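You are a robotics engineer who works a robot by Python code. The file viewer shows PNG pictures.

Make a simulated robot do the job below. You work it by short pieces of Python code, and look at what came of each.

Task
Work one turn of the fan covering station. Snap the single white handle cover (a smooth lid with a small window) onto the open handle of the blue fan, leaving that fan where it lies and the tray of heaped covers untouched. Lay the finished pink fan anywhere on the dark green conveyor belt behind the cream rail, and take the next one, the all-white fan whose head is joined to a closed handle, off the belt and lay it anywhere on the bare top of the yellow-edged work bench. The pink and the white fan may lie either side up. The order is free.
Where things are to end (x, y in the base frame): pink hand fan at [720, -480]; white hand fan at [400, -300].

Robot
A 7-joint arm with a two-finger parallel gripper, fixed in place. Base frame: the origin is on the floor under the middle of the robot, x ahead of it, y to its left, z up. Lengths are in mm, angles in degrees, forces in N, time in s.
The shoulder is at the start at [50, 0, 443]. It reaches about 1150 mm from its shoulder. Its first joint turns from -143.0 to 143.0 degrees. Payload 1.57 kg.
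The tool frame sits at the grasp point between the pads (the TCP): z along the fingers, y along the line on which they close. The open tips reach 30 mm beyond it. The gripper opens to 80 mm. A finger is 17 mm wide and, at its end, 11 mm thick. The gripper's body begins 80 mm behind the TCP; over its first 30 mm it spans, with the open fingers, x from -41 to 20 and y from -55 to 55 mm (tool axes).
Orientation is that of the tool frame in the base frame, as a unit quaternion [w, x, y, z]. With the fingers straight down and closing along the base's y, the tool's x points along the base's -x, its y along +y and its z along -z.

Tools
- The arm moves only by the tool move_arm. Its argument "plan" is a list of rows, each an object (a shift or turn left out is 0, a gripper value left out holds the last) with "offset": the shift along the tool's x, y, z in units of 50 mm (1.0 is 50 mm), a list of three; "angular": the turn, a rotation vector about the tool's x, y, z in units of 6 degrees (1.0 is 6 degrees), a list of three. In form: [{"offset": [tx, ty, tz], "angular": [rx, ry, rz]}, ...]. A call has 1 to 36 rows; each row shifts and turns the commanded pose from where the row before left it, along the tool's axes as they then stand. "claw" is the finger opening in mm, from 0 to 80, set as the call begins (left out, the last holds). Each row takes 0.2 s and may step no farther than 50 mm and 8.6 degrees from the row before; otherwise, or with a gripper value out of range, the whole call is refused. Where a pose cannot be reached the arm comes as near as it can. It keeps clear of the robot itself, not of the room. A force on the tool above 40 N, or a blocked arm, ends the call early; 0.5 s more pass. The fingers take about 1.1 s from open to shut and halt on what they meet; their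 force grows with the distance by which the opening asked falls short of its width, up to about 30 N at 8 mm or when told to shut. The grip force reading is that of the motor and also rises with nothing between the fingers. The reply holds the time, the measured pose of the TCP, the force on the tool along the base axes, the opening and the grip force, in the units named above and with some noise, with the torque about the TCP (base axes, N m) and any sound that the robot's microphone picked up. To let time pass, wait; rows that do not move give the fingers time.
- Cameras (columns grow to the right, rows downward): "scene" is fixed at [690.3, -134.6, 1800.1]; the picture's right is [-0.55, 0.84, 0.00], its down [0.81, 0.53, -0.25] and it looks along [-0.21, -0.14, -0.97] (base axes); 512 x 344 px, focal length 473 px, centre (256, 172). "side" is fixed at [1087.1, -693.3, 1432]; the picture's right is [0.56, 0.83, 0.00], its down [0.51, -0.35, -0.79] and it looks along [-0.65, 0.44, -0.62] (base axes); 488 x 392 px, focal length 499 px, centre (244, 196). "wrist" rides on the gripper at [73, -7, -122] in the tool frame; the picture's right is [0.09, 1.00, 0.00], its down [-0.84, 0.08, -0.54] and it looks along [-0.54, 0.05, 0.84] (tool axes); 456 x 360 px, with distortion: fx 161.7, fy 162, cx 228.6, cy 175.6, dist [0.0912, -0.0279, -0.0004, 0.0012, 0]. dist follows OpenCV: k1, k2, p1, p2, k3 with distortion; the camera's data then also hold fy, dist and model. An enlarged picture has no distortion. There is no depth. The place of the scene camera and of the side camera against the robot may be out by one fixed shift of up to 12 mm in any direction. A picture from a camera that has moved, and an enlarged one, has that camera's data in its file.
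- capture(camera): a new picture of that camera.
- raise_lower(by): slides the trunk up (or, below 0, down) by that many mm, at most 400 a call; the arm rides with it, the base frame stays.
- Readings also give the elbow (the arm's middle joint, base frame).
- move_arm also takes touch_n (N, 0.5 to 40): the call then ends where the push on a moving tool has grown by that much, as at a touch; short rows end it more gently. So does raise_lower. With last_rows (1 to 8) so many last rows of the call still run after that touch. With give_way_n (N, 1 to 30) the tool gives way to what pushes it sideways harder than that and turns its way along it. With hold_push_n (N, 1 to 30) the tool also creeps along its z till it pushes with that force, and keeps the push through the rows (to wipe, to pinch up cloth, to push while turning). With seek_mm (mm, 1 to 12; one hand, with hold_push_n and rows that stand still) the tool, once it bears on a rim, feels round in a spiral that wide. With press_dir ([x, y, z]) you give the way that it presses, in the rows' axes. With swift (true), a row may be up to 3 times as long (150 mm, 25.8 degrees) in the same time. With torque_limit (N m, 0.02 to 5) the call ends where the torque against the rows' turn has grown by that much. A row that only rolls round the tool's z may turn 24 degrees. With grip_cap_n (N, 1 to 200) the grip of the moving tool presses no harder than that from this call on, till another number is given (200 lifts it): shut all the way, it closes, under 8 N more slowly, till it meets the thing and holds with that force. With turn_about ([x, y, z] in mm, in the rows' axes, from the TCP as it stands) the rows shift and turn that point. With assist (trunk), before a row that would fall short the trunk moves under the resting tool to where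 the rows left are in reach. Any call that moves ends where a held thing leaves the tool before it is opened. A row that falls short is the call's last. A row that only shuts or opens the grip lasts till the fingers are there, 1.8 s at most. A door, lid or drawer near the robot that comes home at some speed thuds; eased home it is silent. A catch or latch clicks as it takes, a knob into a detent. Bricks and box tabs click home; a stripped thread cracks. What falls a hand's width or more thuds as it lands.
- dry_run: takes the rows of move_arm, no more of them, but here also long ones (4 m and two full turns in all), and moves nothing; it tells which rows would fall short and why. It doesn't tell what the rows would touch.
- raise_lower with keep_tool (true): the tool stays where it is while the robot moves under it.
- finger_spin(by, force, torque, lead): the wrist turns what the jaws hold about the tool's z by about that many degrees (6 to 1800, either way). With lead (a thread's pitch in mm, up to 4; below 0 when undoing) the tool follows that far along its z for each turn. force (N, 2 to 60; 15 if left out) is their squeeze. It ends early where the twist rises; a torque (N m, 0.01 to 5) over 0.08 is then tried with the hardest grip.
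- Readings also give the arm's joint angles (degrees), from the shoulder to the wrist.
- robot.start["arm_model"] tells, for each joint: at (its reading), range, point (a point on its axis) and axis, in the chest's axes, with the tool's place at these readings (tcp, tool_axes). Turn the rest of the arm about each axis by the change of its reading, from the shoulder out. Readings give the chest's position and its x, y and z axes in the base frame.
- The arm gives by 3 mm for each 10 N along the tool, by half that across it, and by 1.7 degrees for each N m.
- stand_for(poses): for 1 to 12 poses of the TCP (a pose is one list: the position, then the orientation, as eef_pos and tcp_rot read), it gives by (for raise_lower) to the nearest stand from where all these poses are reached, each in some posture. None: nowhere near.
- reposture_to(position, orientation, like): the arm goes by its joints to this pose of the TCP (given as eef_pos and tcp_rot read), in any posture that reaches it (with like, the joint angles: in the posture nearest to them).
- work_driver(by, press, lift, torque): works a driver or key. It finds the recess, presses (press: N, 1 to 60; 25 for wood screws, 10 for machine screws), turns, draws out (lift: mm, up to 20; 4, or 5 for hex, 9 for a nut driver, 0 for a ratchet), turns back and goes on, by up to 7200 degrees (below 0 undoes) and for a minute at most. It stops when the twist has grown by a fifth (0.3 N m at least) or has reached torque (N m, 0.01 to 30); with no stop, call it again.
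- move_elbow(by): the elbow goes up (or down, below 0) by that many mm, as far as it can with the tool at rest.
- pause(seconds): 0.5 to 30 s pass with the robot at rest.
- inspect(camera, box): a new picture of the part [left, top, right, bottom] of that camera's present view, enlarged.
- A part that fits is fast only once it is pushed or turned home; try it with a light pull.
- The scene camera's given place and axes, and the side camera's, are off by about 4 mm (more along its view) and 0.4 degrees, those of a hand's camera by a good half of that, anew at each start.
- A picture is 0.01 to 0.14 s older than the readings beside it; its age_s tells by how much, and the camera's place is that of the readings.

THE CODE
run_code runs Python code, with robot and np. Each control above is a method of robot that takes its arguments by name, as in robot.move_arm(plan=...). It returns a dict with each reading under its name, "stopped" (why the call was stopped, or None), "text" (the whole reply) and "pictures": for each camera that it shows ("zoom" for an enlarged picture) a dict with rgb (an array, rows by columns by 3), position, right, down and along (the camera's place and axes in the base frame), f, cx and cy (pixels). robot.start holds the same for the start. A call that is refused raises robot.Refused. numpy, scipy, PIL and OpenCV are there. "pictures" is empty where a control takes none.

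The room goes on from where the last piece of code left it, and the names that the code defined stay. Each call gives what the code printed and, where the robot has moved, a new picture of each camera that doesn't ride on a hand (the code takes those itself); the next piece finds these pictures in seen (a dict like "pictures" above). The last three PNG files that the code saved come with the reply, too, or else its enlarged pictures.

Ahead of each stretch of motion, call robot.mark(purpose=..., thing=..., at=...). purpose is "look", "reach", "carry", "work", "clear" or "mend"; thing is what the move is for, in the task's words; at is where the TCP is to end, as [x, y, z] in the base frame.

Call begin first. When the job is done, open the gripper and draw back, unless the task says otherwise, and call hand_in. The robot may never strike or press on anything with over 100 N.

Request:
begin()

```text
The code runs in /workdir/runs/start0.
clock: 0.0
eef_pos: [484.4, 218.6, 737.9]
tcp_rot: [0.0, -0.001, 1.0, -0.001]
contact_force: [0.7, 0.5, -0.3]
wrist_torque: [0.0, -0.03, -0.01]
width: 79.9
grasp_force: 0.0
joint angles: [-31.4, 5.9, 2.8, 15.3, -5.4, 33.7, 28.6]
elbow: [276.5, 102.9, 1011.5]
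trunk travel left (down, up): [-163.0, 47.0]
chest position: [0.6, 1.2, 527.7]
chest axes: [[1.0, 0.0, -0.0012], [0.0, 1.0, -0.0019], [0.0012, 0.0019, 1.0]]
at 0 s; pictures: scene, side
```

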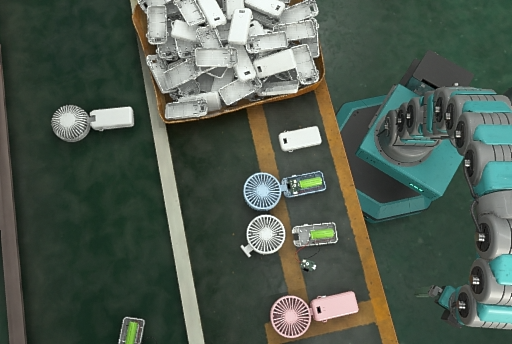

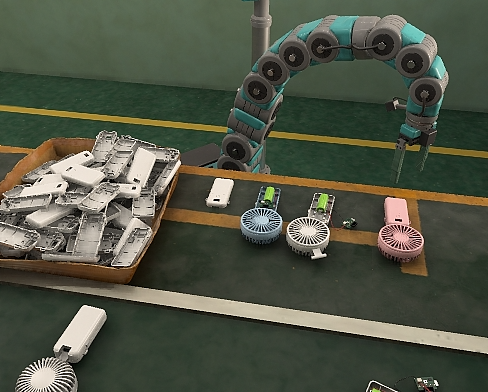

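```python
print(robot.start.keys())
for k,v in robot.start.items():
    if k not in('pictures',): print(k, v)
for c,p in robot.start['pictures'].items():
    print(c,{k:v for k,v in p.items() if k!='rgb'})
print([m for m in dir(robot) if not m.startswith('_')])
r=robot.inspect(camera='scene',box=[230,110,360,220])
print(r['text'])
r2=robot.inspect(camera='side',box=[190,165,300,255])
```

```text
dict_keys(['stopped', 'text', 'clock', 'eef_pos', 'tcp_rot', 'contact_force', 'wrist_torque', 'width', 'grasp_force', 'joint angles', 'elbow', 'trunk travel left (down, up)', 'chest position', 'chest axes', 'pictures', 'arm_model'])
stopped None
text clock: 0.0
eef_pos: [484.4, 218.6, 737.9]
tcp_rot: [0.0, -0.001, 1.0, -0.001]
contact_force: [0.7, 0.5, -0.3]
wrist_torque: [0.0, -0.03, -0.01]
width: 79.9
grasp_force: 0.0
joint angles: [-31.4, 5.9, 2.8, 15.3, -5.4, 33.7, 28.6]
elbow: [276.5, 102.9, 1011.5]
trunk travel left (down, up): [-163.0, 47.0]
chest position: [0.6, 1.2, 527.7]
chest axes: [[1.0, 0.0, -0.0012], [0.0, 1.0, -0.0019], [0.0012, 0.0019, 1.0]]
clock 0.0
eef_pos [484.4, 218.6, 737.9]
tcp_rot [0.0, -0.001, 1.0, -0.001]
contact_force [0.7, 0.5, -0.3]
wrist_torque [0.0, -0.03, -0.01]
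width 79.9
grasp_force 0.0
joint angles [-31.4, 5.9, 2.8, 15.3, -5.4, 33.7, 28.6]
elbow [276.5, 102.9, 1011.5]
trunk travel left (down, up) [-163.0, 47.0]
chest position [0.6, 1.2, 527.7]
chest axes [[1.0, 0.0, -0.0012], [0.0, 1.0, -0.0019], [0.0012, 0.0019, 1.0]]
arm_model {'at': [-31.36, 5.87, 2.81, 15.31, -5.41, 33.66, 28.6], 'range': [[-141.0, 141.0], [-24.0, 37.0], [-36.0, 36.0], [-17.0, 37.0], [-164.0, 164.0], [-39.0, 39.0], [-172.0, 172.0]], 'point': [[49.5, -0.8, -84.7], [68.0, 10.2, 142.4], [106.8, 29.5, 279.6], [272.0, 100.9, 487.8], [334.0, 134.7, 501.7], [481.8, 215.6, 426.6], [481.9, 215.7, 366.6]], 'axis': [[0.0012, 0.0019, -1.0], [-1.5612, 2.5618, 0.003], [1.6286, 0.9932, -0.601], [-1.9709, 3.4602, 0.3772], [0.8615, 0.4697, 0.1931], [-1.4369, 2.6335, 0.0052], [0.0015, 0.0028, -1.0]], 'slides': [False, False, False, False, False, False, False], 'tcp': [482.2, 216.2, 211.6], 'tool_axes': [[-1.0, -0.0003, -0.0015], [-0.0003, 1.0, 0.0028], [0.0015, 0.0028, -1.0]]}
scene {'position': array([ 690.3, -134.6, 1800.1]), 'right': array([-0.5453,  0.8382,  0.    ]), 'down': array([ 0.8113,  0.5278, -0.2514]), 'along': array([-0.2107, -0.1371, -0.9679]), 'f': 472.6, 'cx': 256.0, 'cy': 172.0, 'age_s': 0.102}
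wrist {'position': array([411.2, 212. , 857.6]), 'right': array([-0.0943,  0.9955, -0.0021]), 'down': array([0.8368, 0.0804, 0.5416]), 'along': array([ 0.5394,  0.0492, -0.8406]), 'f': 161.7, 'cx': 228.6, 'cy': 175.6, 'fy': 162.0, 'dist': array([ 0.0912, -0.0279, -0.0004,  0.0012,  0.    ]), 'model': 'radial', 'age_s': 0.024}
side {'position': array([1087.1, -693.3, 1432. ]), 'right': array([0.5639, 0.8259, 0.    ]), 'down': array([ 0.5099, -0.3481, -0.7867]), 'along': array([-0.6497,  0.4436, -0.6174]), 'f': 498.9, 'cx': 244.0, 'cy': 196.0, 'age_s': 0.105}
['Refused', 'start']
3.13 times; it has an f, cx and cy of its own
at 0 s; pictures: 002_zoom.png, 003_zoom.png
```

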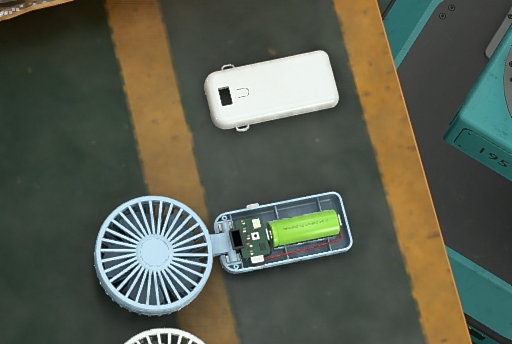

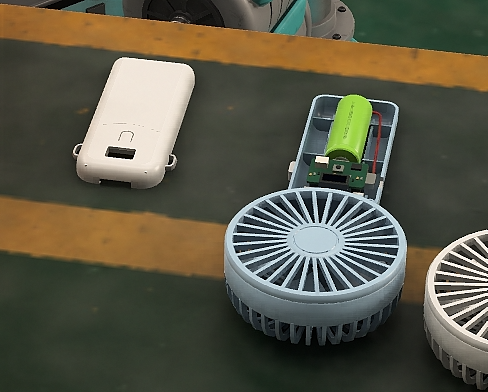

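```python
from PIL import Image
import cv2
Z={}
def zoom(name,cam,box,scale=2):
    r=robot.inspect(camera=cam,box=box)
    p=r['pictures']['zoom']; Z[name]=p
    im=Image.fromarray(p['rgb']); im=im.resize((im.width*scale,im.height*scale),Image.BICUBIC); im.save(name+'.png')
    print(name,p['rgb'].shape,{k:v for k,v in p.items() if k in('f','cx','cy')})
    return p
zoom('sc_cover','scene',[270,118,330,158])
zoom('sc_handle','scene',[274,164,334,204])
Image.fromarray(robot.start['pictures']['wrist']['rgb']).resize((912,720),Image.BICUBIC).save('wrist0.png')
```

```text
sc_cover (344, 512, 3) {'f': 4032.6, 'cx': -119.5, 'cy': 462.1}
sc_handle (344, 512, 3) {'f': 4032.6, 'cx': -153.6, 'cy': 69.6}
at 0 s; pictures: sc_cover.png, sc_handle.png, wrist0.png
```

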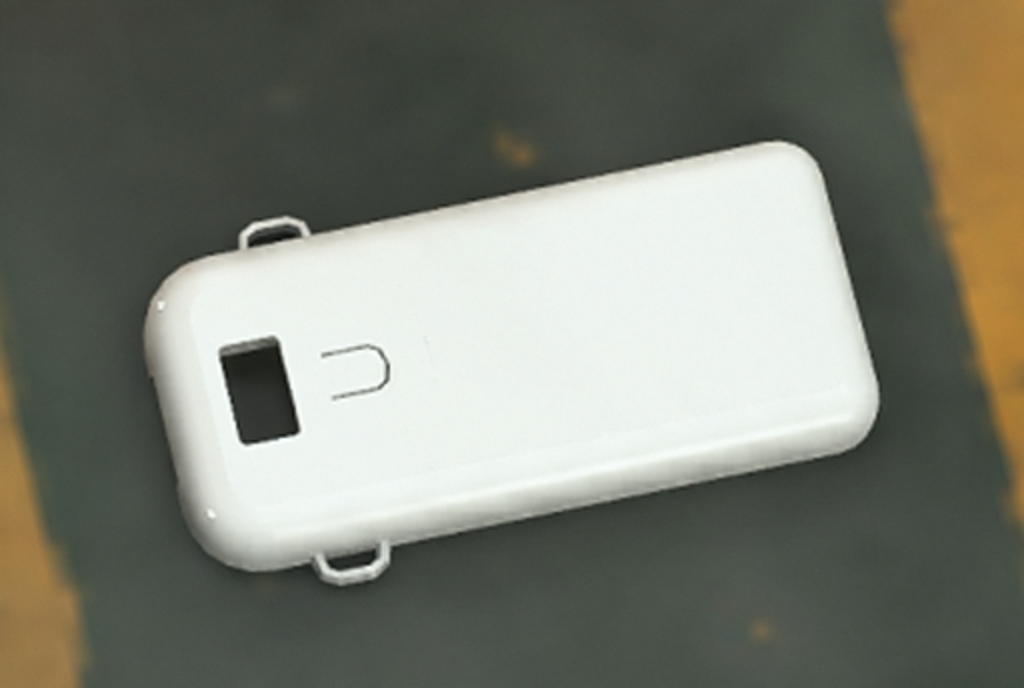

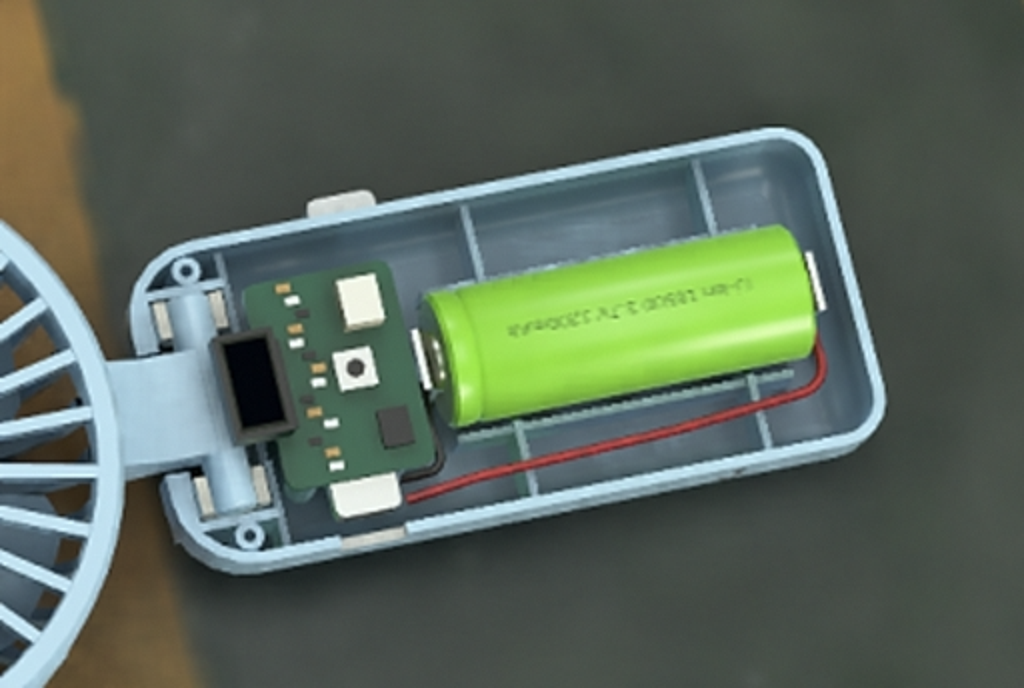

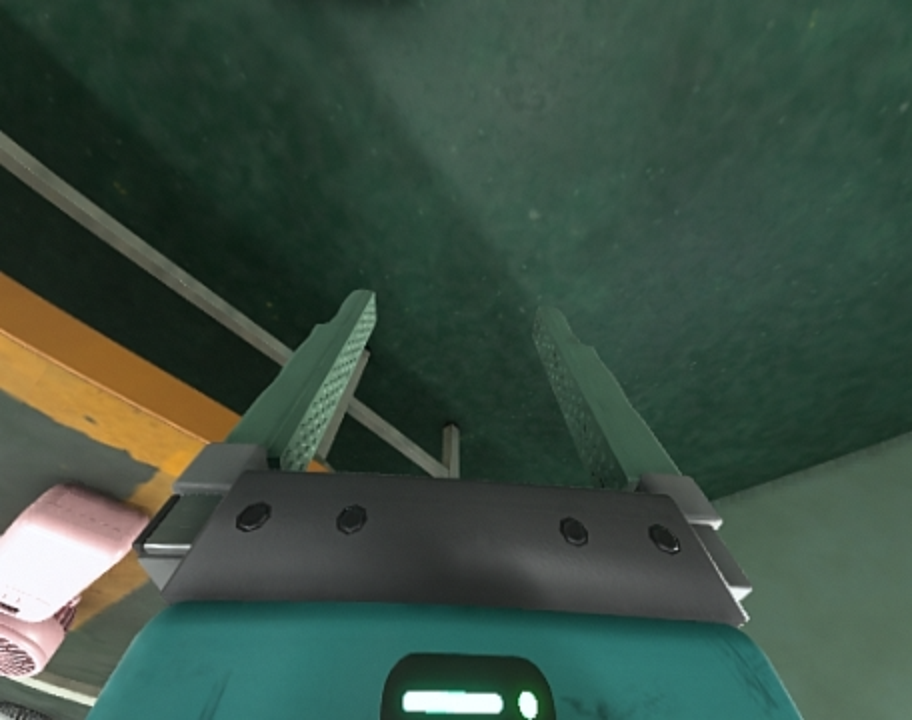

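```python
zoom('sd_cover','side',[195,172,245,212])
zoom('sd_handle','side',[243,180,293,220])
zoom('sd_pink','side',[355,190,450,266])
```

```text
sd_cover (392, 488, 3) {'f': 4869.8, 'cx': 478.2, 'cy': 235.0}
sd_handle (392, 488, 3) {'f': 4869.8, 'cx': 9.8, 'cy': 157.0}
sd_pink (392, 488, 3) {'f': 2563.0, 'cx': -570.2, 'cy': 31.6}
at 0 s; pictures: sd_cover.png, sd_handle.png, sd_pink.png
```

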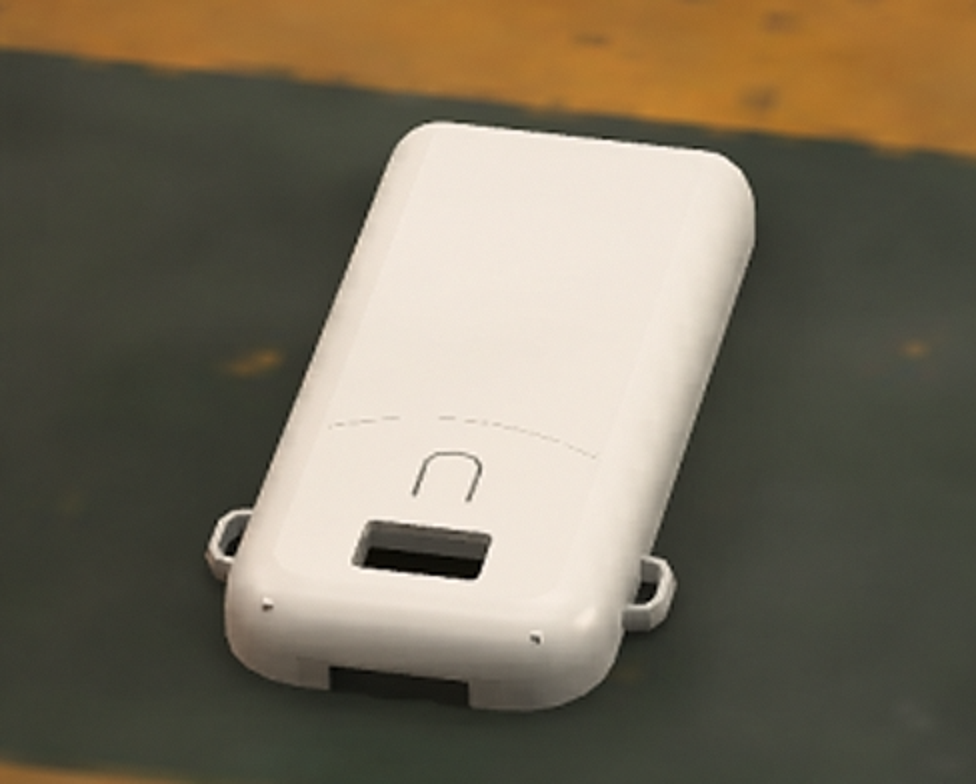

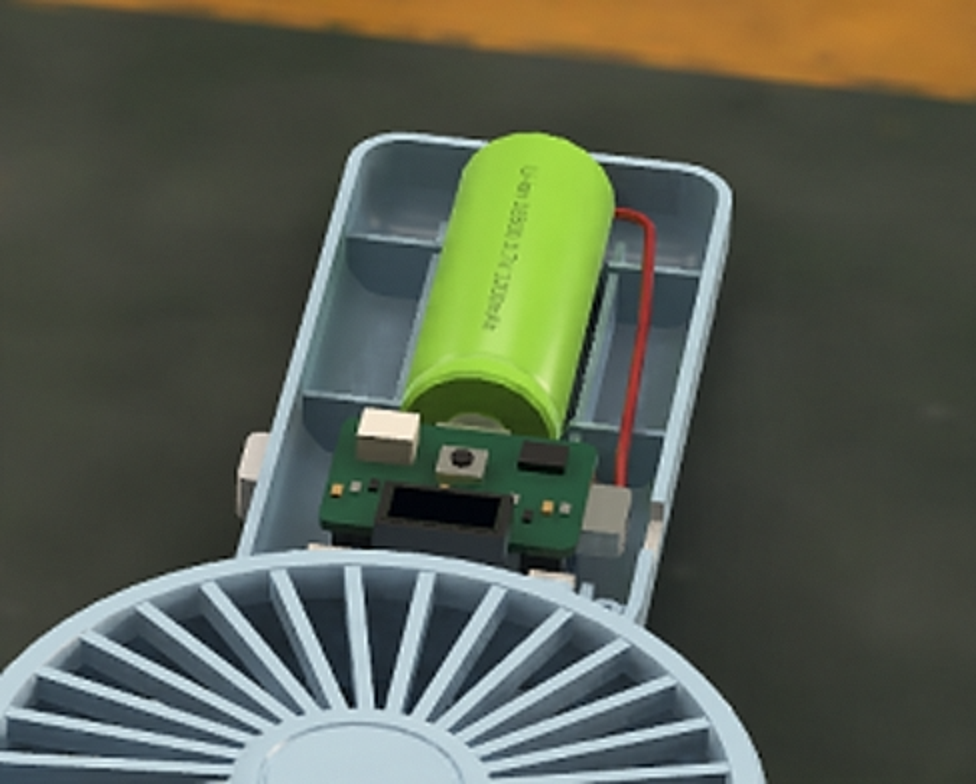

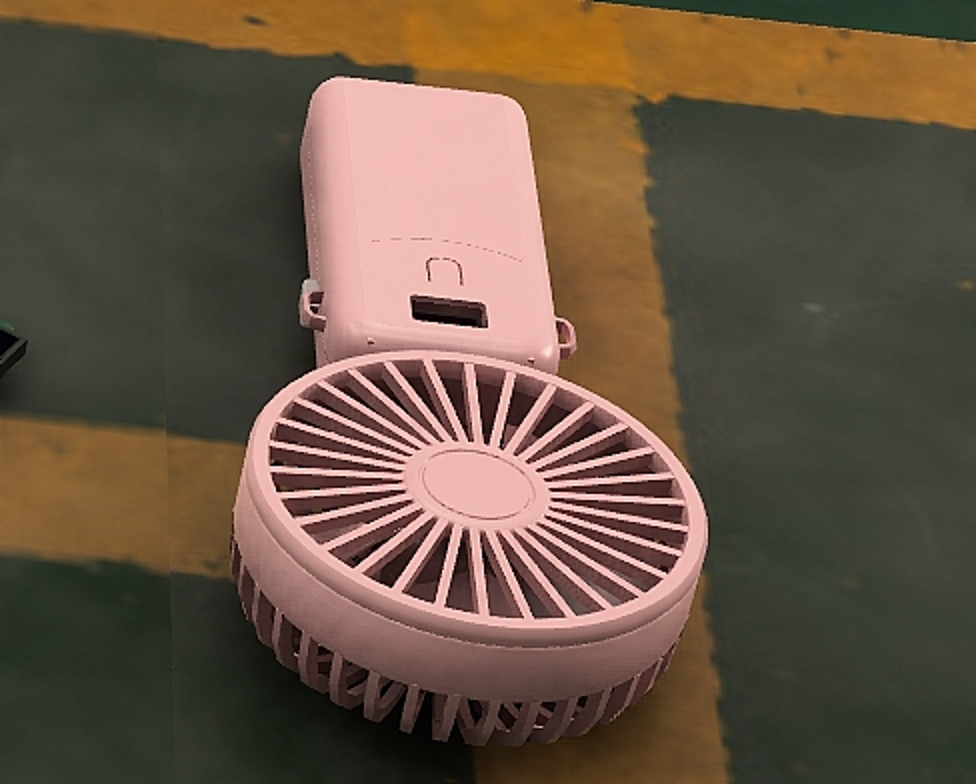

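```python
def ray(p,u,v):
    d=p['along']+p['right']*(u-p['cx'])/p['f']+p['down']*(v-p['cy'])/p.get('fy',p['f'])
    return np.array(p['position'],float),d/np.linalg.norm(d)
def tri(*obs):
    A=np.zeros((3,3));b=np.zeros(3);R=[]
    for p,u,v in obs:
        o,d=ray(p,u,v);M=np.eye(3)-np.outer(d,d);A+=M;b+=M@o;R.append((o,M))
    x=np.linalg.solve(A,b)
    return x,[np.linalg.norm(M@(x-o)) for o,M in R]
def onz(p,u,v,z):
    o,d=ray(p,u,v);return o+d*(z-o[2])/d[2]
def proj(p,X):
    d=np.array(X,float)-p['position'];z=d@p['along']
    return np.stack([p['cx']+p['f']*(d@p['right'])/z,p['cy']+p.get('fy',p['f'])*(d@p['down'])/z],-1)
np.set_printoptions(precision=2,suppress=True)
def T(a,pa,b,pb,s=2):
    x,e=tri((Z[a],pa[0]/s,pa[1]/s),(Z[b],pb[0]/s,pb[1]/s));return x,np.round(e,2)
for n,pa,pb in [('win1',(219,348),(352,567)),('win2',(277,336),(369,519)),('win3',(300,433),(492,533)),('win4',(242,445),(480,580)),('Utip',(388,366),(452,452)),('Ua',(321,355),(414,495)),('Ub',(332,399),(469,501))]:
    print(n,*T('sc_cover',pa,'sd_cover',pb))
for n,pa,pb in [('button',(356,368),(461,456)),('chip',(396,426),(544,452)),('whitebox',(361,298),(389,421)),('disp',(254,382),(445,508))]:
    print(n,*T('sc_handle',pa,'sd_handle',pb))
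zoom('sc_pink','scene',[262,278,362,344])
zoom('sc_white','scene',[42,88,142,155])
zoom('sd_white','side',[5,298,122,392])
```

```text
win1 [ 361.03 -275.33  761.87] [2.36 2.36]
win2 [ 355.41 -269.62  762.35] [2.4 2.4]
win3 [ 365.36 -259.72  762.44] [2.49 2.49]
win4 [ 371.21 -265.23  762.27] [2.24 2.24]
Utip [ 350.32 -255.12  761.89] [2.87 2.87]
Ua [ 354.43 -263.18  762.24] [2.38 2.38]
Ub [ 358.86 -258.66  762.24] [2.47 2.47]
button [ 442.97 -192.63  772.42] [2.92 2.92]
chip [ 446.53 -184.17  771.51] [2.88 2.88]
whitebox [ 435.18 -196.83  774.04] [2.72 2.72]
disp [ 452.91 -202.43  776.49] [2.73 2.73]
sc_pink (344, 512, 3) {'f': 2419.5, 'cx': -30.7, 'cy': -536.6}
sc_white (344, 512, 3) {'f': 2419.5, 'cx': 1095.7, 'cy': 430.6}
sd_white (392, 488, 3) {'f': 2080.7, 'cx': 996.7, 'cy': -425.4}
at 0 s; pictures: sc_pink.png, sc_white.png, sd_white.png
```

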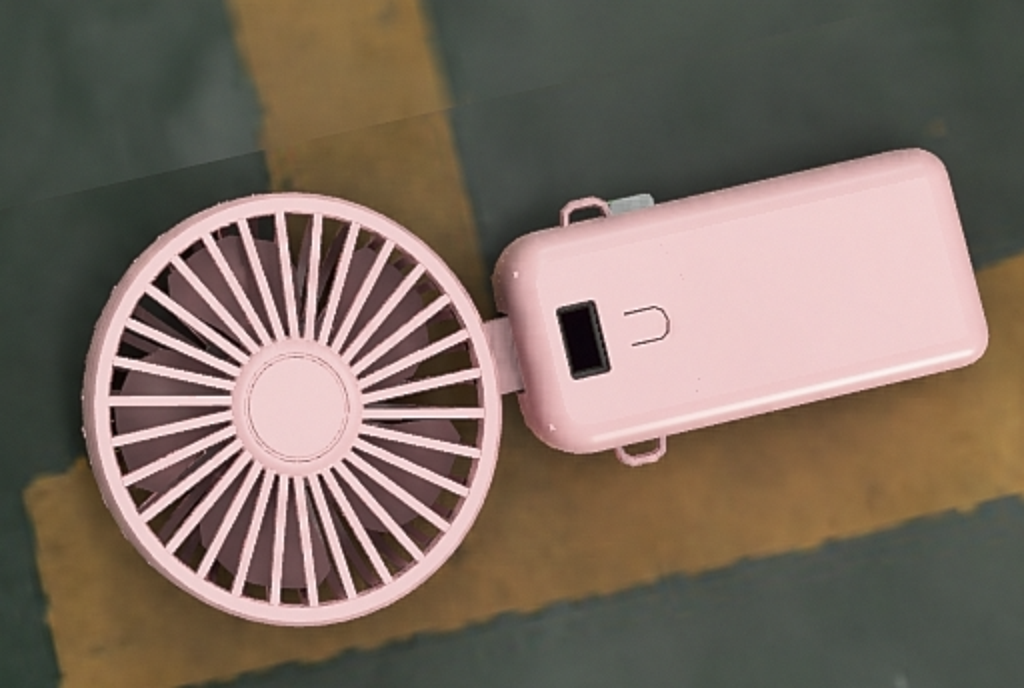

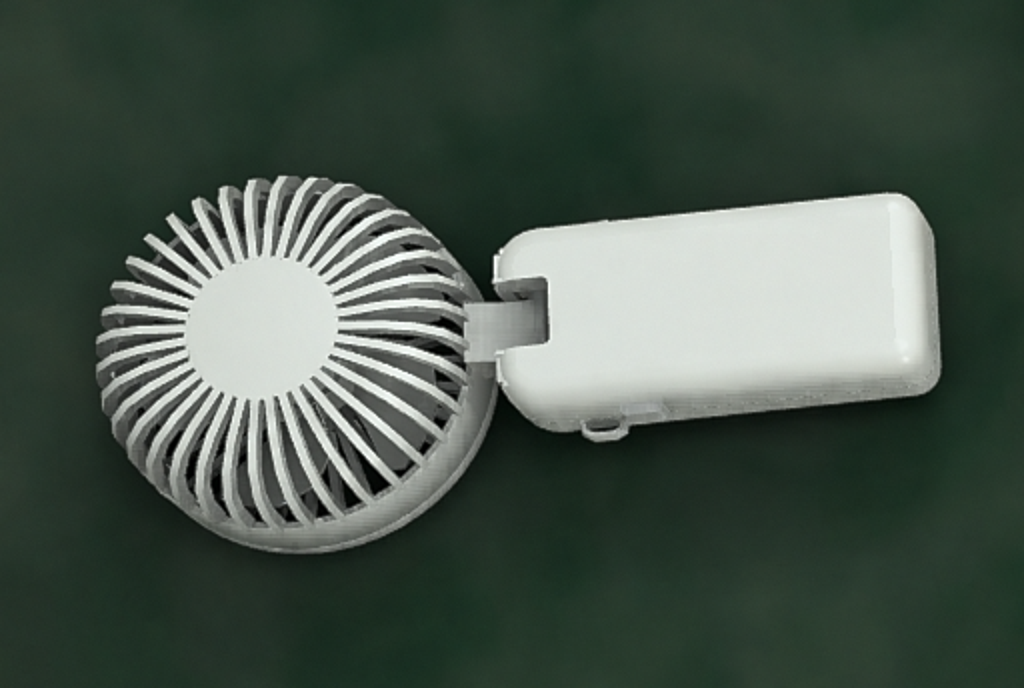

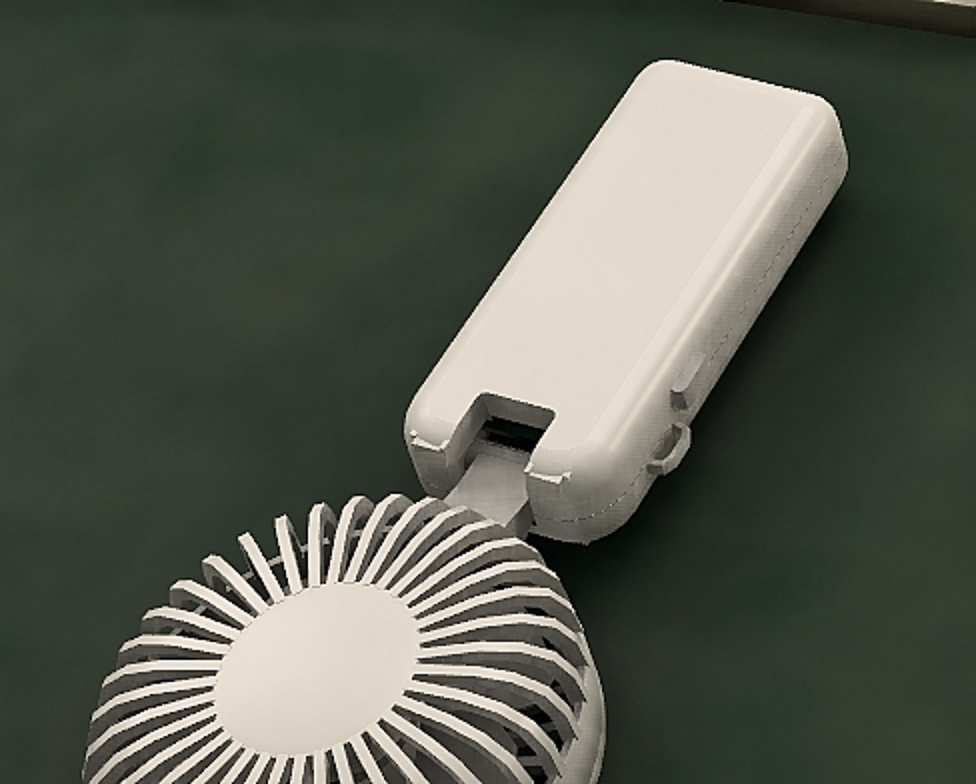

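```python
for n,pa,pb in [('win1',(556,307),(410,320)),('win2',(594,299),(412,294)),('win3',(611,371),(486,303)),('win4',(573,380),(489,329)),('Utip',(669,321),(444,258)),('hub',(297,406),(476,485))]:
    print('pink',n,*T('sc_pink',pa,'sd_pink',pb))
for n,pa,pb in [('notch1',(544,277),(484,392)),('notch2',(548,342),(556,410)),('hub',(261,328),(317,668)),('f1',(495,255),(411,434)),('f2',(502,383),(568,476))]:
    print('white',n,*T('sc_white',pa,'sd_white',pb))
for n,pa,pb in [('spot1',(515,150),(255,362)),('spot2',(762,631),(914,349))]:
    print('bench',n,*T('sc_cover',pa,'sd_cover',pb))
def ortho(p,z,x0,x1,y0,y1,s,grid=50):
    # picture: right = +x, up = +y
    xs=np.arange(x0,x1,1/s);ys=np.arange(y1,y0,-1/s)
    X,Y=np.meshgrid(xs,ys);P=np.stack([X,Y,np.full_like(X,z)],-1)
    uv=proj(p,P).astype(np.float32)-0.5
    im=cv2.remap(p['rgb'],uv[...,0],uv[...,1],cv2.INTER_CUBIC).copy()
    if grid:
        for x in range(int(np.ceil(x0/grid)*grid),int(x1),grid):
            c=int((x-x0)*s);cv2.line(im,(c,0),(c,im.shape[0]),(90,90,160),1);cv2.putText(im,str(x),(c+2,12),0,0.35,(255,255,0),1)
        for y in range(int(np.ceil(y0/grid)*grid),int(y1),grid):
            c=int((y1-y)*s);cv2.line(im,(0,c),(im.shape[1],c),(90,90,160),1);cv2.putText(im,str(y),(2,c-2),0,0.35,(255,255,0),1)
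    return im
S0=robot.start['pictures']
Image.fromarray(ortho(S0['scene'],750,0,1050,-850,350,0.9,100)).save('map.png')
Image.fromarray(ortho(S0['side'],750,0,1050,-850,350,0.9,100)).save('map2.png')
```

```text
pink win1 [639.08 -18.6  778.73] [3.93 3.93]
pink win2 [633.81 -12.77 778.89] [3.6 3.6]
pink win3 [643.82  -2.7  778.79] [3.74 3.74]
pink win4 [649.5   -8.25 778.91] [3.75 3.75]
pink Utip [628.97   2.3  777.47] [3.77 3.77]
pink hub [684.15 -53.16 787.84] [3.84 3.84]
white notch1 [ 556.31 -661.92  785.83] [1.47 1.47]
white notch2 [ 567.75 -652.1   785.7 ] [1.91 1.91]
white hub [ 600.83 -703.48  793.18] [1.75 1.75]
white f1 [ 557.69 -675.28  785.19] [2.08 2.08]
white f2 [ 581.04 -655.13  784.27] [1.6 1.6]
bench spot1 [ 310.92 -258.    750.97] [2.47 2.47]
bench spot2 [ 351.17 -193.65  750.5 ] [2.69 2.69]
at 0 s; pictures: map.png, map2.png
```

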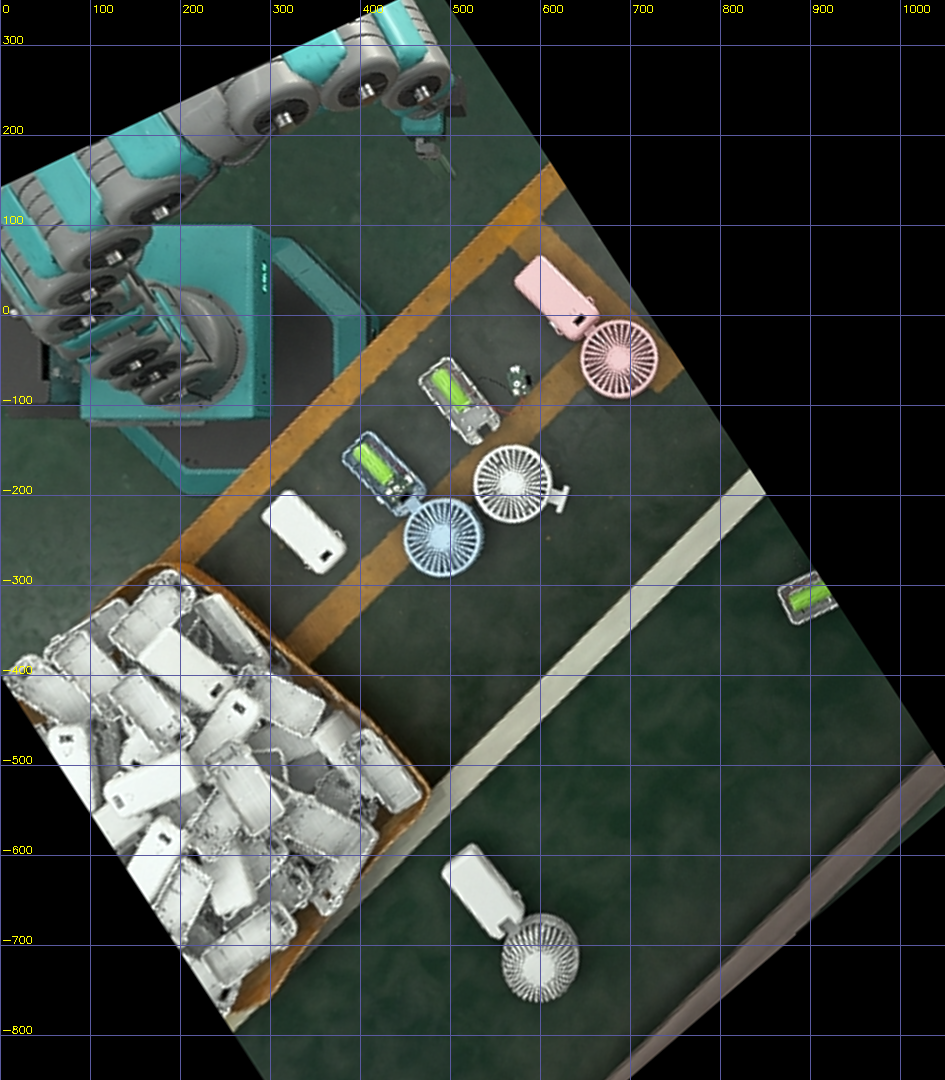

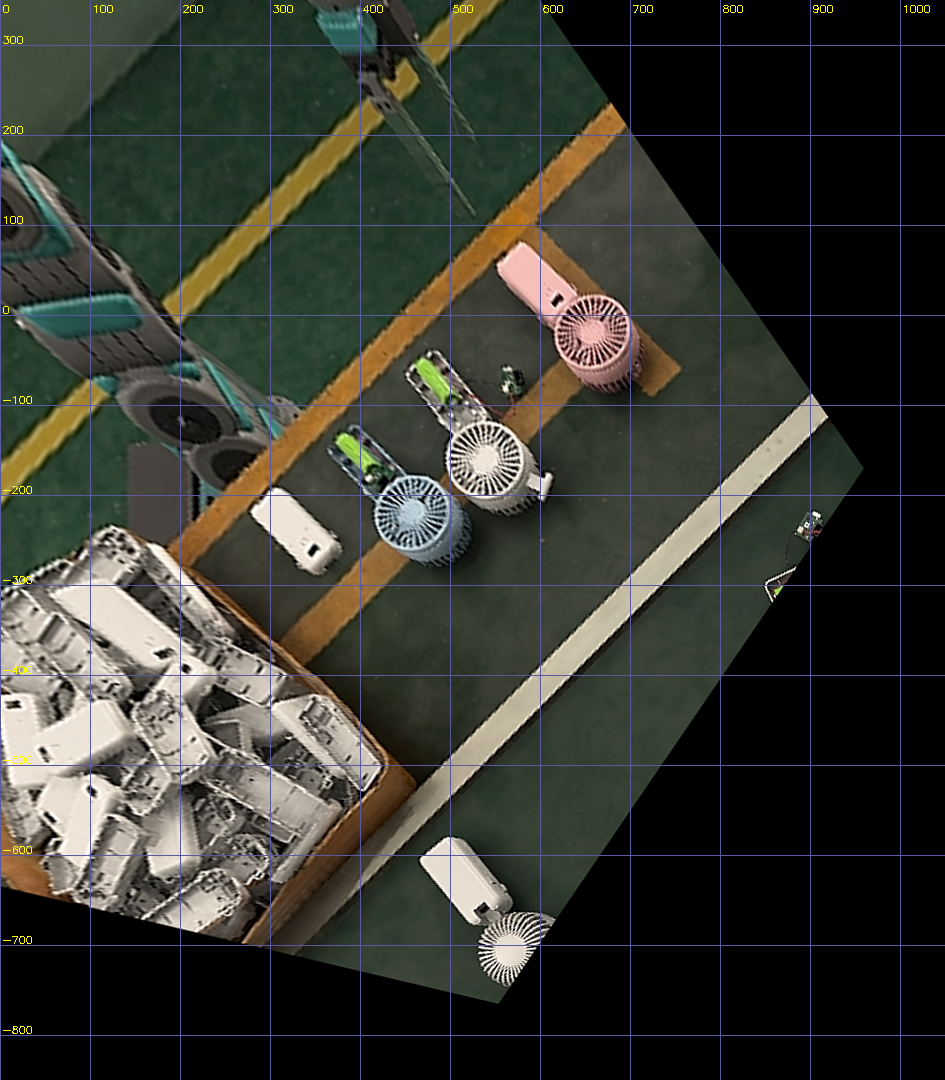

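```python
zoom('sd_grip0','side',[368,118,458,190])
zoom('sc_grip0','scene',[405,270,475,317])
zoom('wr_grip0','wrist',[140,110,320,252])
for n in ('sd_grip0','sc_grip0','wr_grip0'):
    for s in(-1,1):
        print(n,s,2*proj(Z[n],np.array([484.4,218.6+s*40,737.9-30])))
print({k:v for k,v in Z['wr_grip0'].items() if k!='rgb'})
```

```text
sd_grip0 (392, 488, 3) {'f': 2705.4, 'cx': -672.4, 'cy': 423.7}
sc_grip0 (344, 512, 3) {'f': 3456.5, 'cx': -1089.8, 'cy': -716.7}
wr_grip0 (360, 456, 3) {'f': 416.8, 'cx': 224.9, 'cy': 166.3}
sd_grip0 -1 [334.15 665.59]
sd_grip0 1 [570.43 551.2 ]
sc_grip0 -1 [270.33 350.04]
sc_grip0 1 [738.91 647.62]
wr_grip0 -1 [246.91 217.96]
wr_grip0 1 [647.75 252.64]
{'position': array([411.2, 212. , 857.6]), 'right': array([-0.09,  1.  , -0.  ]), 'down': array([0.84, 0.08, 0.54]), 'along': array([ 0.54,  0.05, -0.84]), 'f': 416.8, 'cx': 224.9, 'cy': 166.3, 'age_s': 0.024}
at 0 s; pictures: sd_grip0.png, sc_grip0.png, wr_grip0.png
```

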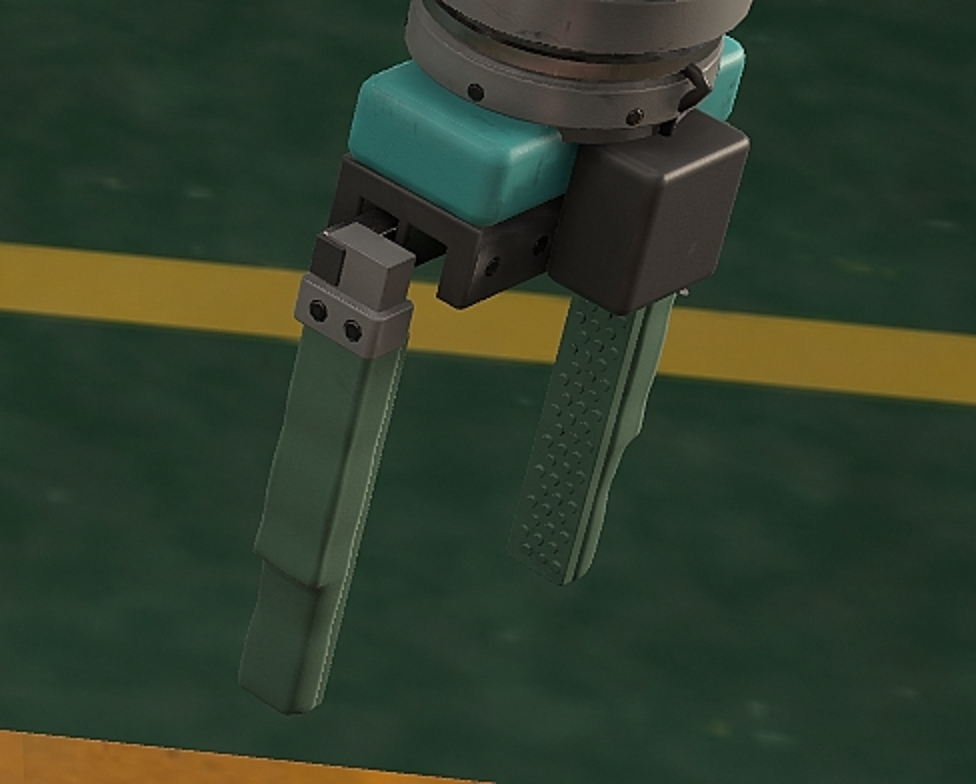

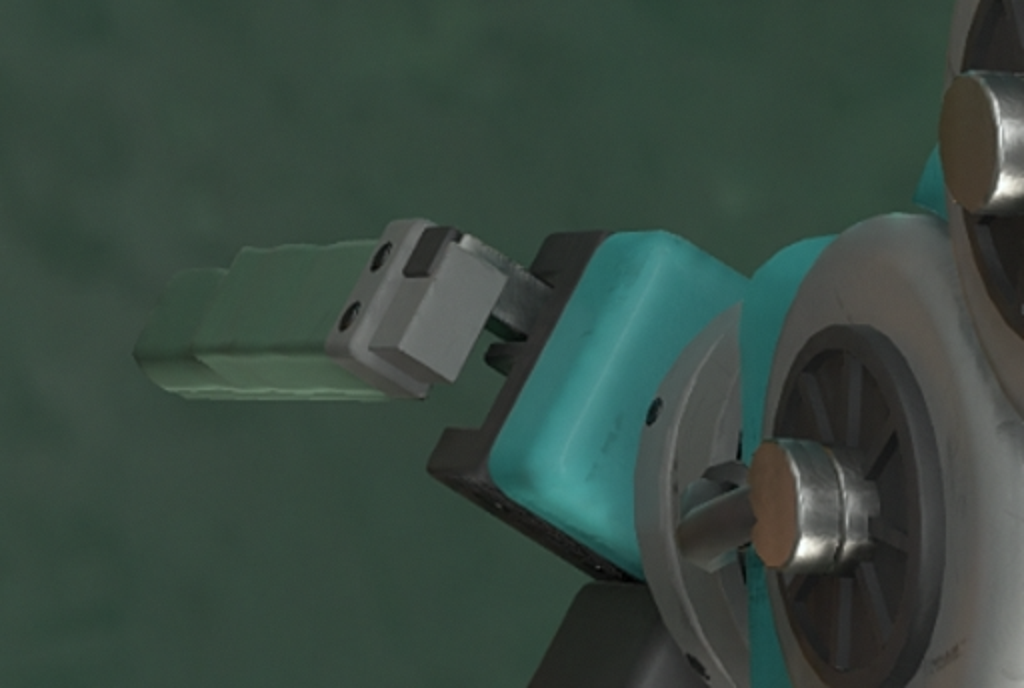

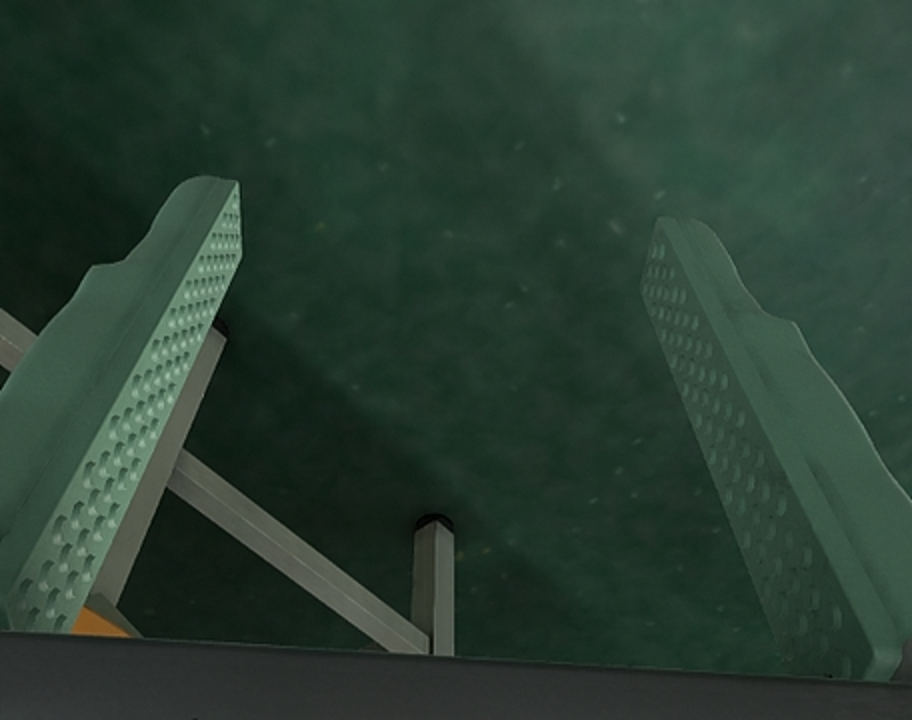

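```python
from scipy.spatial.transform import Rotation as Rot, Slerp
def q2R(q): return Rot.from_quat([q[1],q[2],q[3],q[0]])
def R2q(R): q=R.as_quat(); return [q[3],q[0],q[1],q[2]]
R0=Rot.from_matrix(np.diag([-1.,1,-1]))
def down(yaw): return Rot.from_euler('z',yaw,degrees=True)*R0
def plane_view(p,c,yaw,half=(65,35),s=8,grid=10,R=None):
    a=np.radians(yaw);ex=np.array([np.cos(a),np.sin(a),0]);ey=np.array([-np.sin(a),np.cos(a),0])
    if R is not None: ex,ey=R[:,0],R[:,1]
    xs=np.arange(-half[0],half[0],1/s);ys=np.arange(half[1],-half[1],-1/s)
    X,Y=np.meshgrid(xs,ys);P=np.array(c)+X[...,None]*ex+Y[...,None]*ey
    uv=proj(p,P).astype(np.float32)-0.5
    im=cv2.remap(p['rgb'],uv[...,0],uv[...,1],cv2.INTER_CUBIC).copy()
    if grid:
        o=im.copy()
        for x in range(-int(half[0]//grid)*grid,int(half[0]),grid):
            cc=int((x+half[0])*s);cv2.line(o,(cc,0),(cc,im.shape[0]),(255,0,0) if x==0 else (80,80,255),1);cv2.putText(o,str(x),(cc+2,12),0,0.4,(255,255,0),1)
        for y in range(-int(half[1]//grid)*grid,int(half[1]),grid):
            cc=int((half[1]-y)*s);cv2.line(o,(0,cc),(im.shape[1],cc),(255,0,0) if y==0 else (80,80,255),1);cv2.putText(o,str(y),(2,cc-2),0,0.4,(255,255,0),1)
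        im=(0.45*im+0.55*o).astype(np.uint8)
    return im
a=plane_view(Z['sc_cover'],[340,-244,754],-45)
b=plane_view(Z['sc_handle'],[430,-179,767],-46)
Image.fromarray(np.vstack([a,b])).save('pv.png')
poses=[[340,-233,782],[430,-168,800],[620,24,785],[700,-460,790],[535,-615,790],[380,-280,785],[340,-233,880],[620,24,880],[700,-460,880],[535,-615,880]]
print(robot.stand_for(poses=[p+R2q(down(-45)) for p in poses])['text'])
```

```text
by: None
at 0 s; pictures: scene, side, pv.png
```

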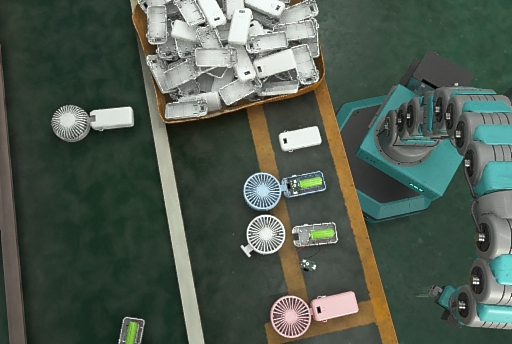

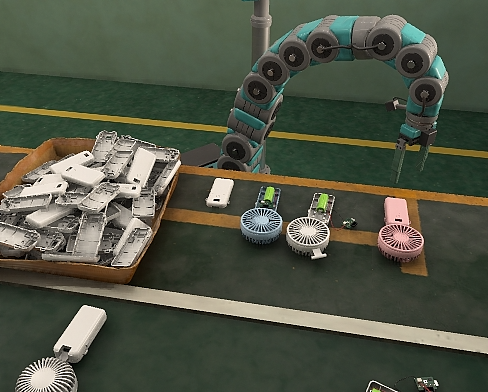

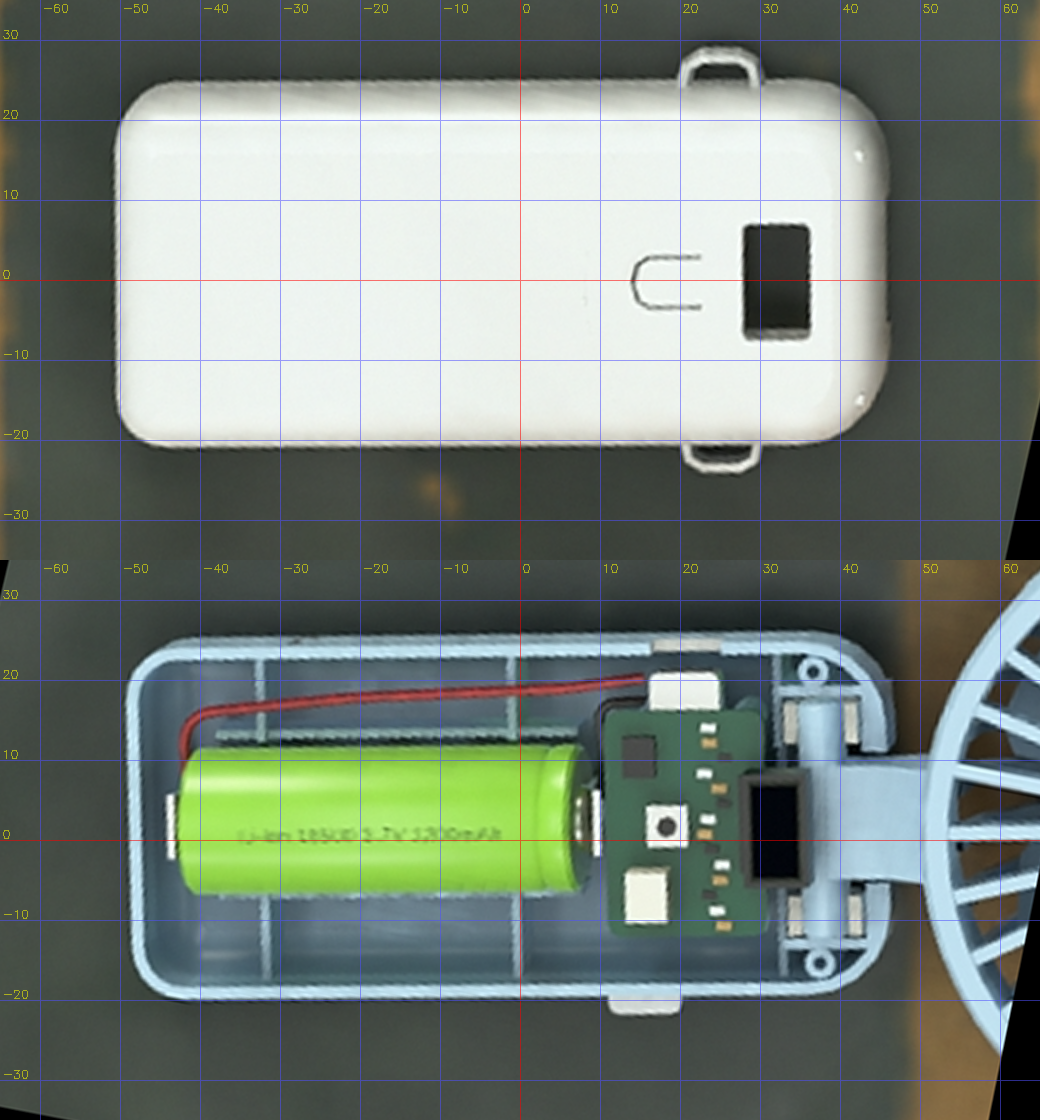

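```python
for p in poses:
    r=robot.stand_for(poses=[p+R2q(down(-45))])
    print(p,round(np.hypot(p[0]-50,p[1])),r['text'])
print(r.keys())
state={'p':np.array(robot.start['eef_pos']),'R':q2R(robot.start['tcp_rot'])}
def rows_from(p0,Ra,seq):
    rows=[];p=np.array(p0,float);R=Ra
    for q,Rq in seq:
        q=np.array(q,float)
        rows.append({'offset':(R.inv().apply(q-p)/50).tolist(),'angular':(np.degrees((R.inv()*Rq).as_rotvec())/6).tolist()})
        p,R=q,Rq
    return rows
seq=[([484,200,850],down(-5)),([450,-50,860],down(-30)),([340,-233,850],down(-45)),([340,-233,782],down(-45)),([340,-233,830],down(-45)),([430,-168,830],down(-45)),([430,-168,795],down(-45))]
print(robot.dry_run(plan=rows_from(state['p'],state['R'],seq))['text'])
```

```text
[340, -233, 782] 372 by: 0.0
[430, -168, 800] 415 by: 0.0
[620, 24, 785] 571 by: None
[700, -460, 790] 796 by: None
[535, -615, 790] 783 by: None
[380, -280, 785] 433 by: 0.0
[340, -233, 880] 372 by: None
[620, 24, 880] 571 by: None
[700, -460, 880] 796 by: None
[535, -615, 880] 783 by: None
dict_keys(['stopped', 'text', 'by', 'pictures'])
would fall short: row 1, 2, 3 (row 1: joint 6 at its end (1 is at the shoulder); short by 39.0 mm and 2.0 degrees; another posture of the arm reaches the last pose; with assist the robot looks for a place from which the rows are in reach)
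at 0 s; pictures: scene, side
```

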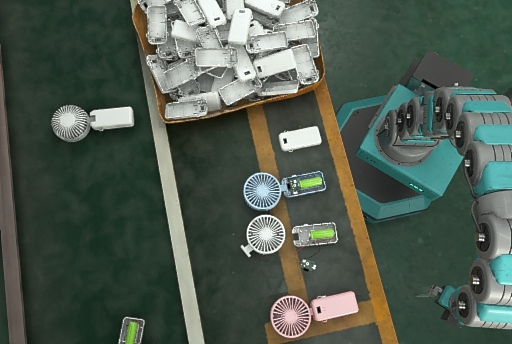

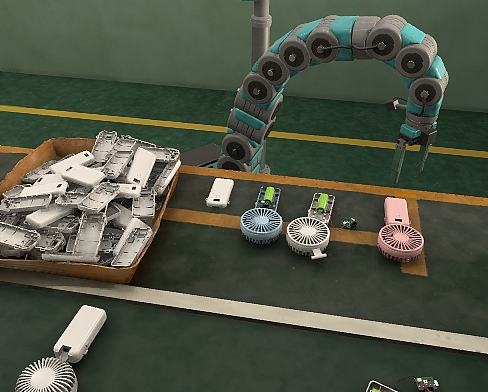

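```python
from scipy.optimize import least_squares
am=robot.start['arm_model']; rng=np.array(am['range'])
def rz(a): a=np.radians(a);c,s=np.cos(a),np.sin(a);return np.array([[c,-s,0],[s,c,0],[0,0,1]])
def ry(a): a=np.radians(a);c,s=np.cos(a),np.sin(a);return np.array([[c,0,s],[0,1,0],[-s,0,c]])
def rx(a): a=np.radians(a);c,s=np.cos(a),np.sin(a);return np.array([[1,0,0],[0,c,-s],[0,s,c]])
def fk(q,L,full=False):
    p=np.array([49.5,-0.8,-84.7]);R=rz(-q[0]);pts=[];allp=[]
    def go(d):
        nonlocal p
        p=p+R[:,2]*d;allp.append(p)
    go(L[0])
    for i in range(3):
        R=R@ry(q[1])
        if i==2: pts.append(p)
        go(L[1])
    for i in range(2):
        R=R@rx(q[2])
        if i==1: pts.append(p)
        go(L[1])
    for i in range(4):
        R=R@ry(q[3])
        if i==3: pts.append(p)
        go(L[1])
    pts.append(p);R=R@rz(q[4]);go(L[2])
    for i in range(3):
        R=R@ry(q[5])
        if i==2: pts.append(p)
        else: go(L[1])
    go(60);pts.append(p);R=R@rz(q[6]);go(155);pts.append(p)
    return (np.array(pts),R,np.array(allp)) if full else (p,R)
tgt=np.array(am['point'][1:]+[am['tcp']])
s=least_squares(lambda L:(fk(am['at'],L,True)[0]-tgt).ravel(),[88,72,63]);Lk=s.x
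print(Lk,(fk(am['at'],Lk,True)[0]-tgt),fk(am['at'],Lk)[1])
def lean(yaw,l): return Rot.from_euler('z',yaw,degrees=True)*Rot.from_euler('y',-l,degrees=True)*R0
def ik(p,R,chest=527.7,q0=None,m=0):
    pc=np.array(p,float)-[0.6,1.2,chest]
    if q0 is None:
        az=np.degrees(np.arctan2(pc[1],pc[0]-50));q0=[-az,5,0,15,0,30,0]
    def f(q):
        a,B=fk(q,Lk);return np.r_[a-pc,5*np.degrees((Rot.from_matrix(B)*R.inv()).as_rotvec()),0.002*(q-np.array(q0))]
    s=least_squares(f,np.clip(q0,rng[:,0]+m+.01,rng[:,1]-m-.01),bounds=(rng[:,0]+m,rng[:,1]-m))
    return s.x,np.linalg.norm(s.fun[:6])
for chest in(527.7,574):
  print('chest',chest)
  for l in (0,10,20,30,40,50):
    out=[]
    for r_ in (370,415,480,570,680,790):
        lo,hi=600,1200
        if ik([50+r_,0,700],lean(0,l),chest)[1]>0.5 and ik([50+r_,0,780],lean(0,l),chest)[1]>0.5: out.append(None);continue
        lo=700 if ik([50+r_,0,780],lean(0,l),chest)[1]>0.5 else 780
        for i in range(7):
            mid=(lo+hi)/2
            if ik([50+r_,0,mid],lean(0,l),chest)[1]<0.5: lo=mid
            else: hi=mid
        out.append(round(lo))
    print(l,out)
```

```text
[86.48 71.8  63.34] [[ 0.25  0.42  1.1 ]
 [ 0.35  0.72  0.7 ]
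 [ 0.22  0.92 -0.12]
 [ 0.09  0.87 -0.3 ]
 [-0.02  0.62 -0.46]
 [-0.1   0.58 -0.46]
 [-0.36  0.24 -0.46]] [[-1. -0.  0.]
 [-0.  1.  0.]
 [-0.  0. -1.]]
chest 527.7
0 [839, 829, 806, 755, None, None]
10 [898, 888, 872, 826, 735, None]
20 [957, 951, 934, 898, 813, None]
30 [1016, 1013, 1000, 964, 885, 747]
40 [1079, 1072, 1059, 1023, 947, 829]
50 [1138, 1131, 1115, 1079, 1006, 901]
chest 574
0 [885, 875, 852, 800, None, None]
10 [944, 934, 918, 875, 780, None]
20 [1003, 997, 980, 944, 859, None]
30 [1062, 1059, 1046, 1010, 931, 793]
40 [1125, 1118, 1105, 1069, 993, 875]
50 [1184, 1177, 1164, 1125, 1052, 947]
at 0 s; pictures: none, as the robot has not moved
```

```python
zoom('sc_tray','scene',[120,40,260,134])
zoom('sd_tray','side',[60,200,190,304])
zoom('sd_wrist','side',[370,65,470,145])
```

```text
sc_tray (344, 512, 3) {'f': 1728.2, 'cx': 497.4, 'cy': 482.9}
sd_tray (392, 488, 3) {'f': 1873.0, 'cx': 690.7, 'cy': -14.2}
sd_wrist (392, 488, 3) {'f': 2434.9, 'cx': -614.9, 'cy': 640.1}
at 0 s; pictures: sc_tray.png, sd_tray.png, sd_wrist.png
```

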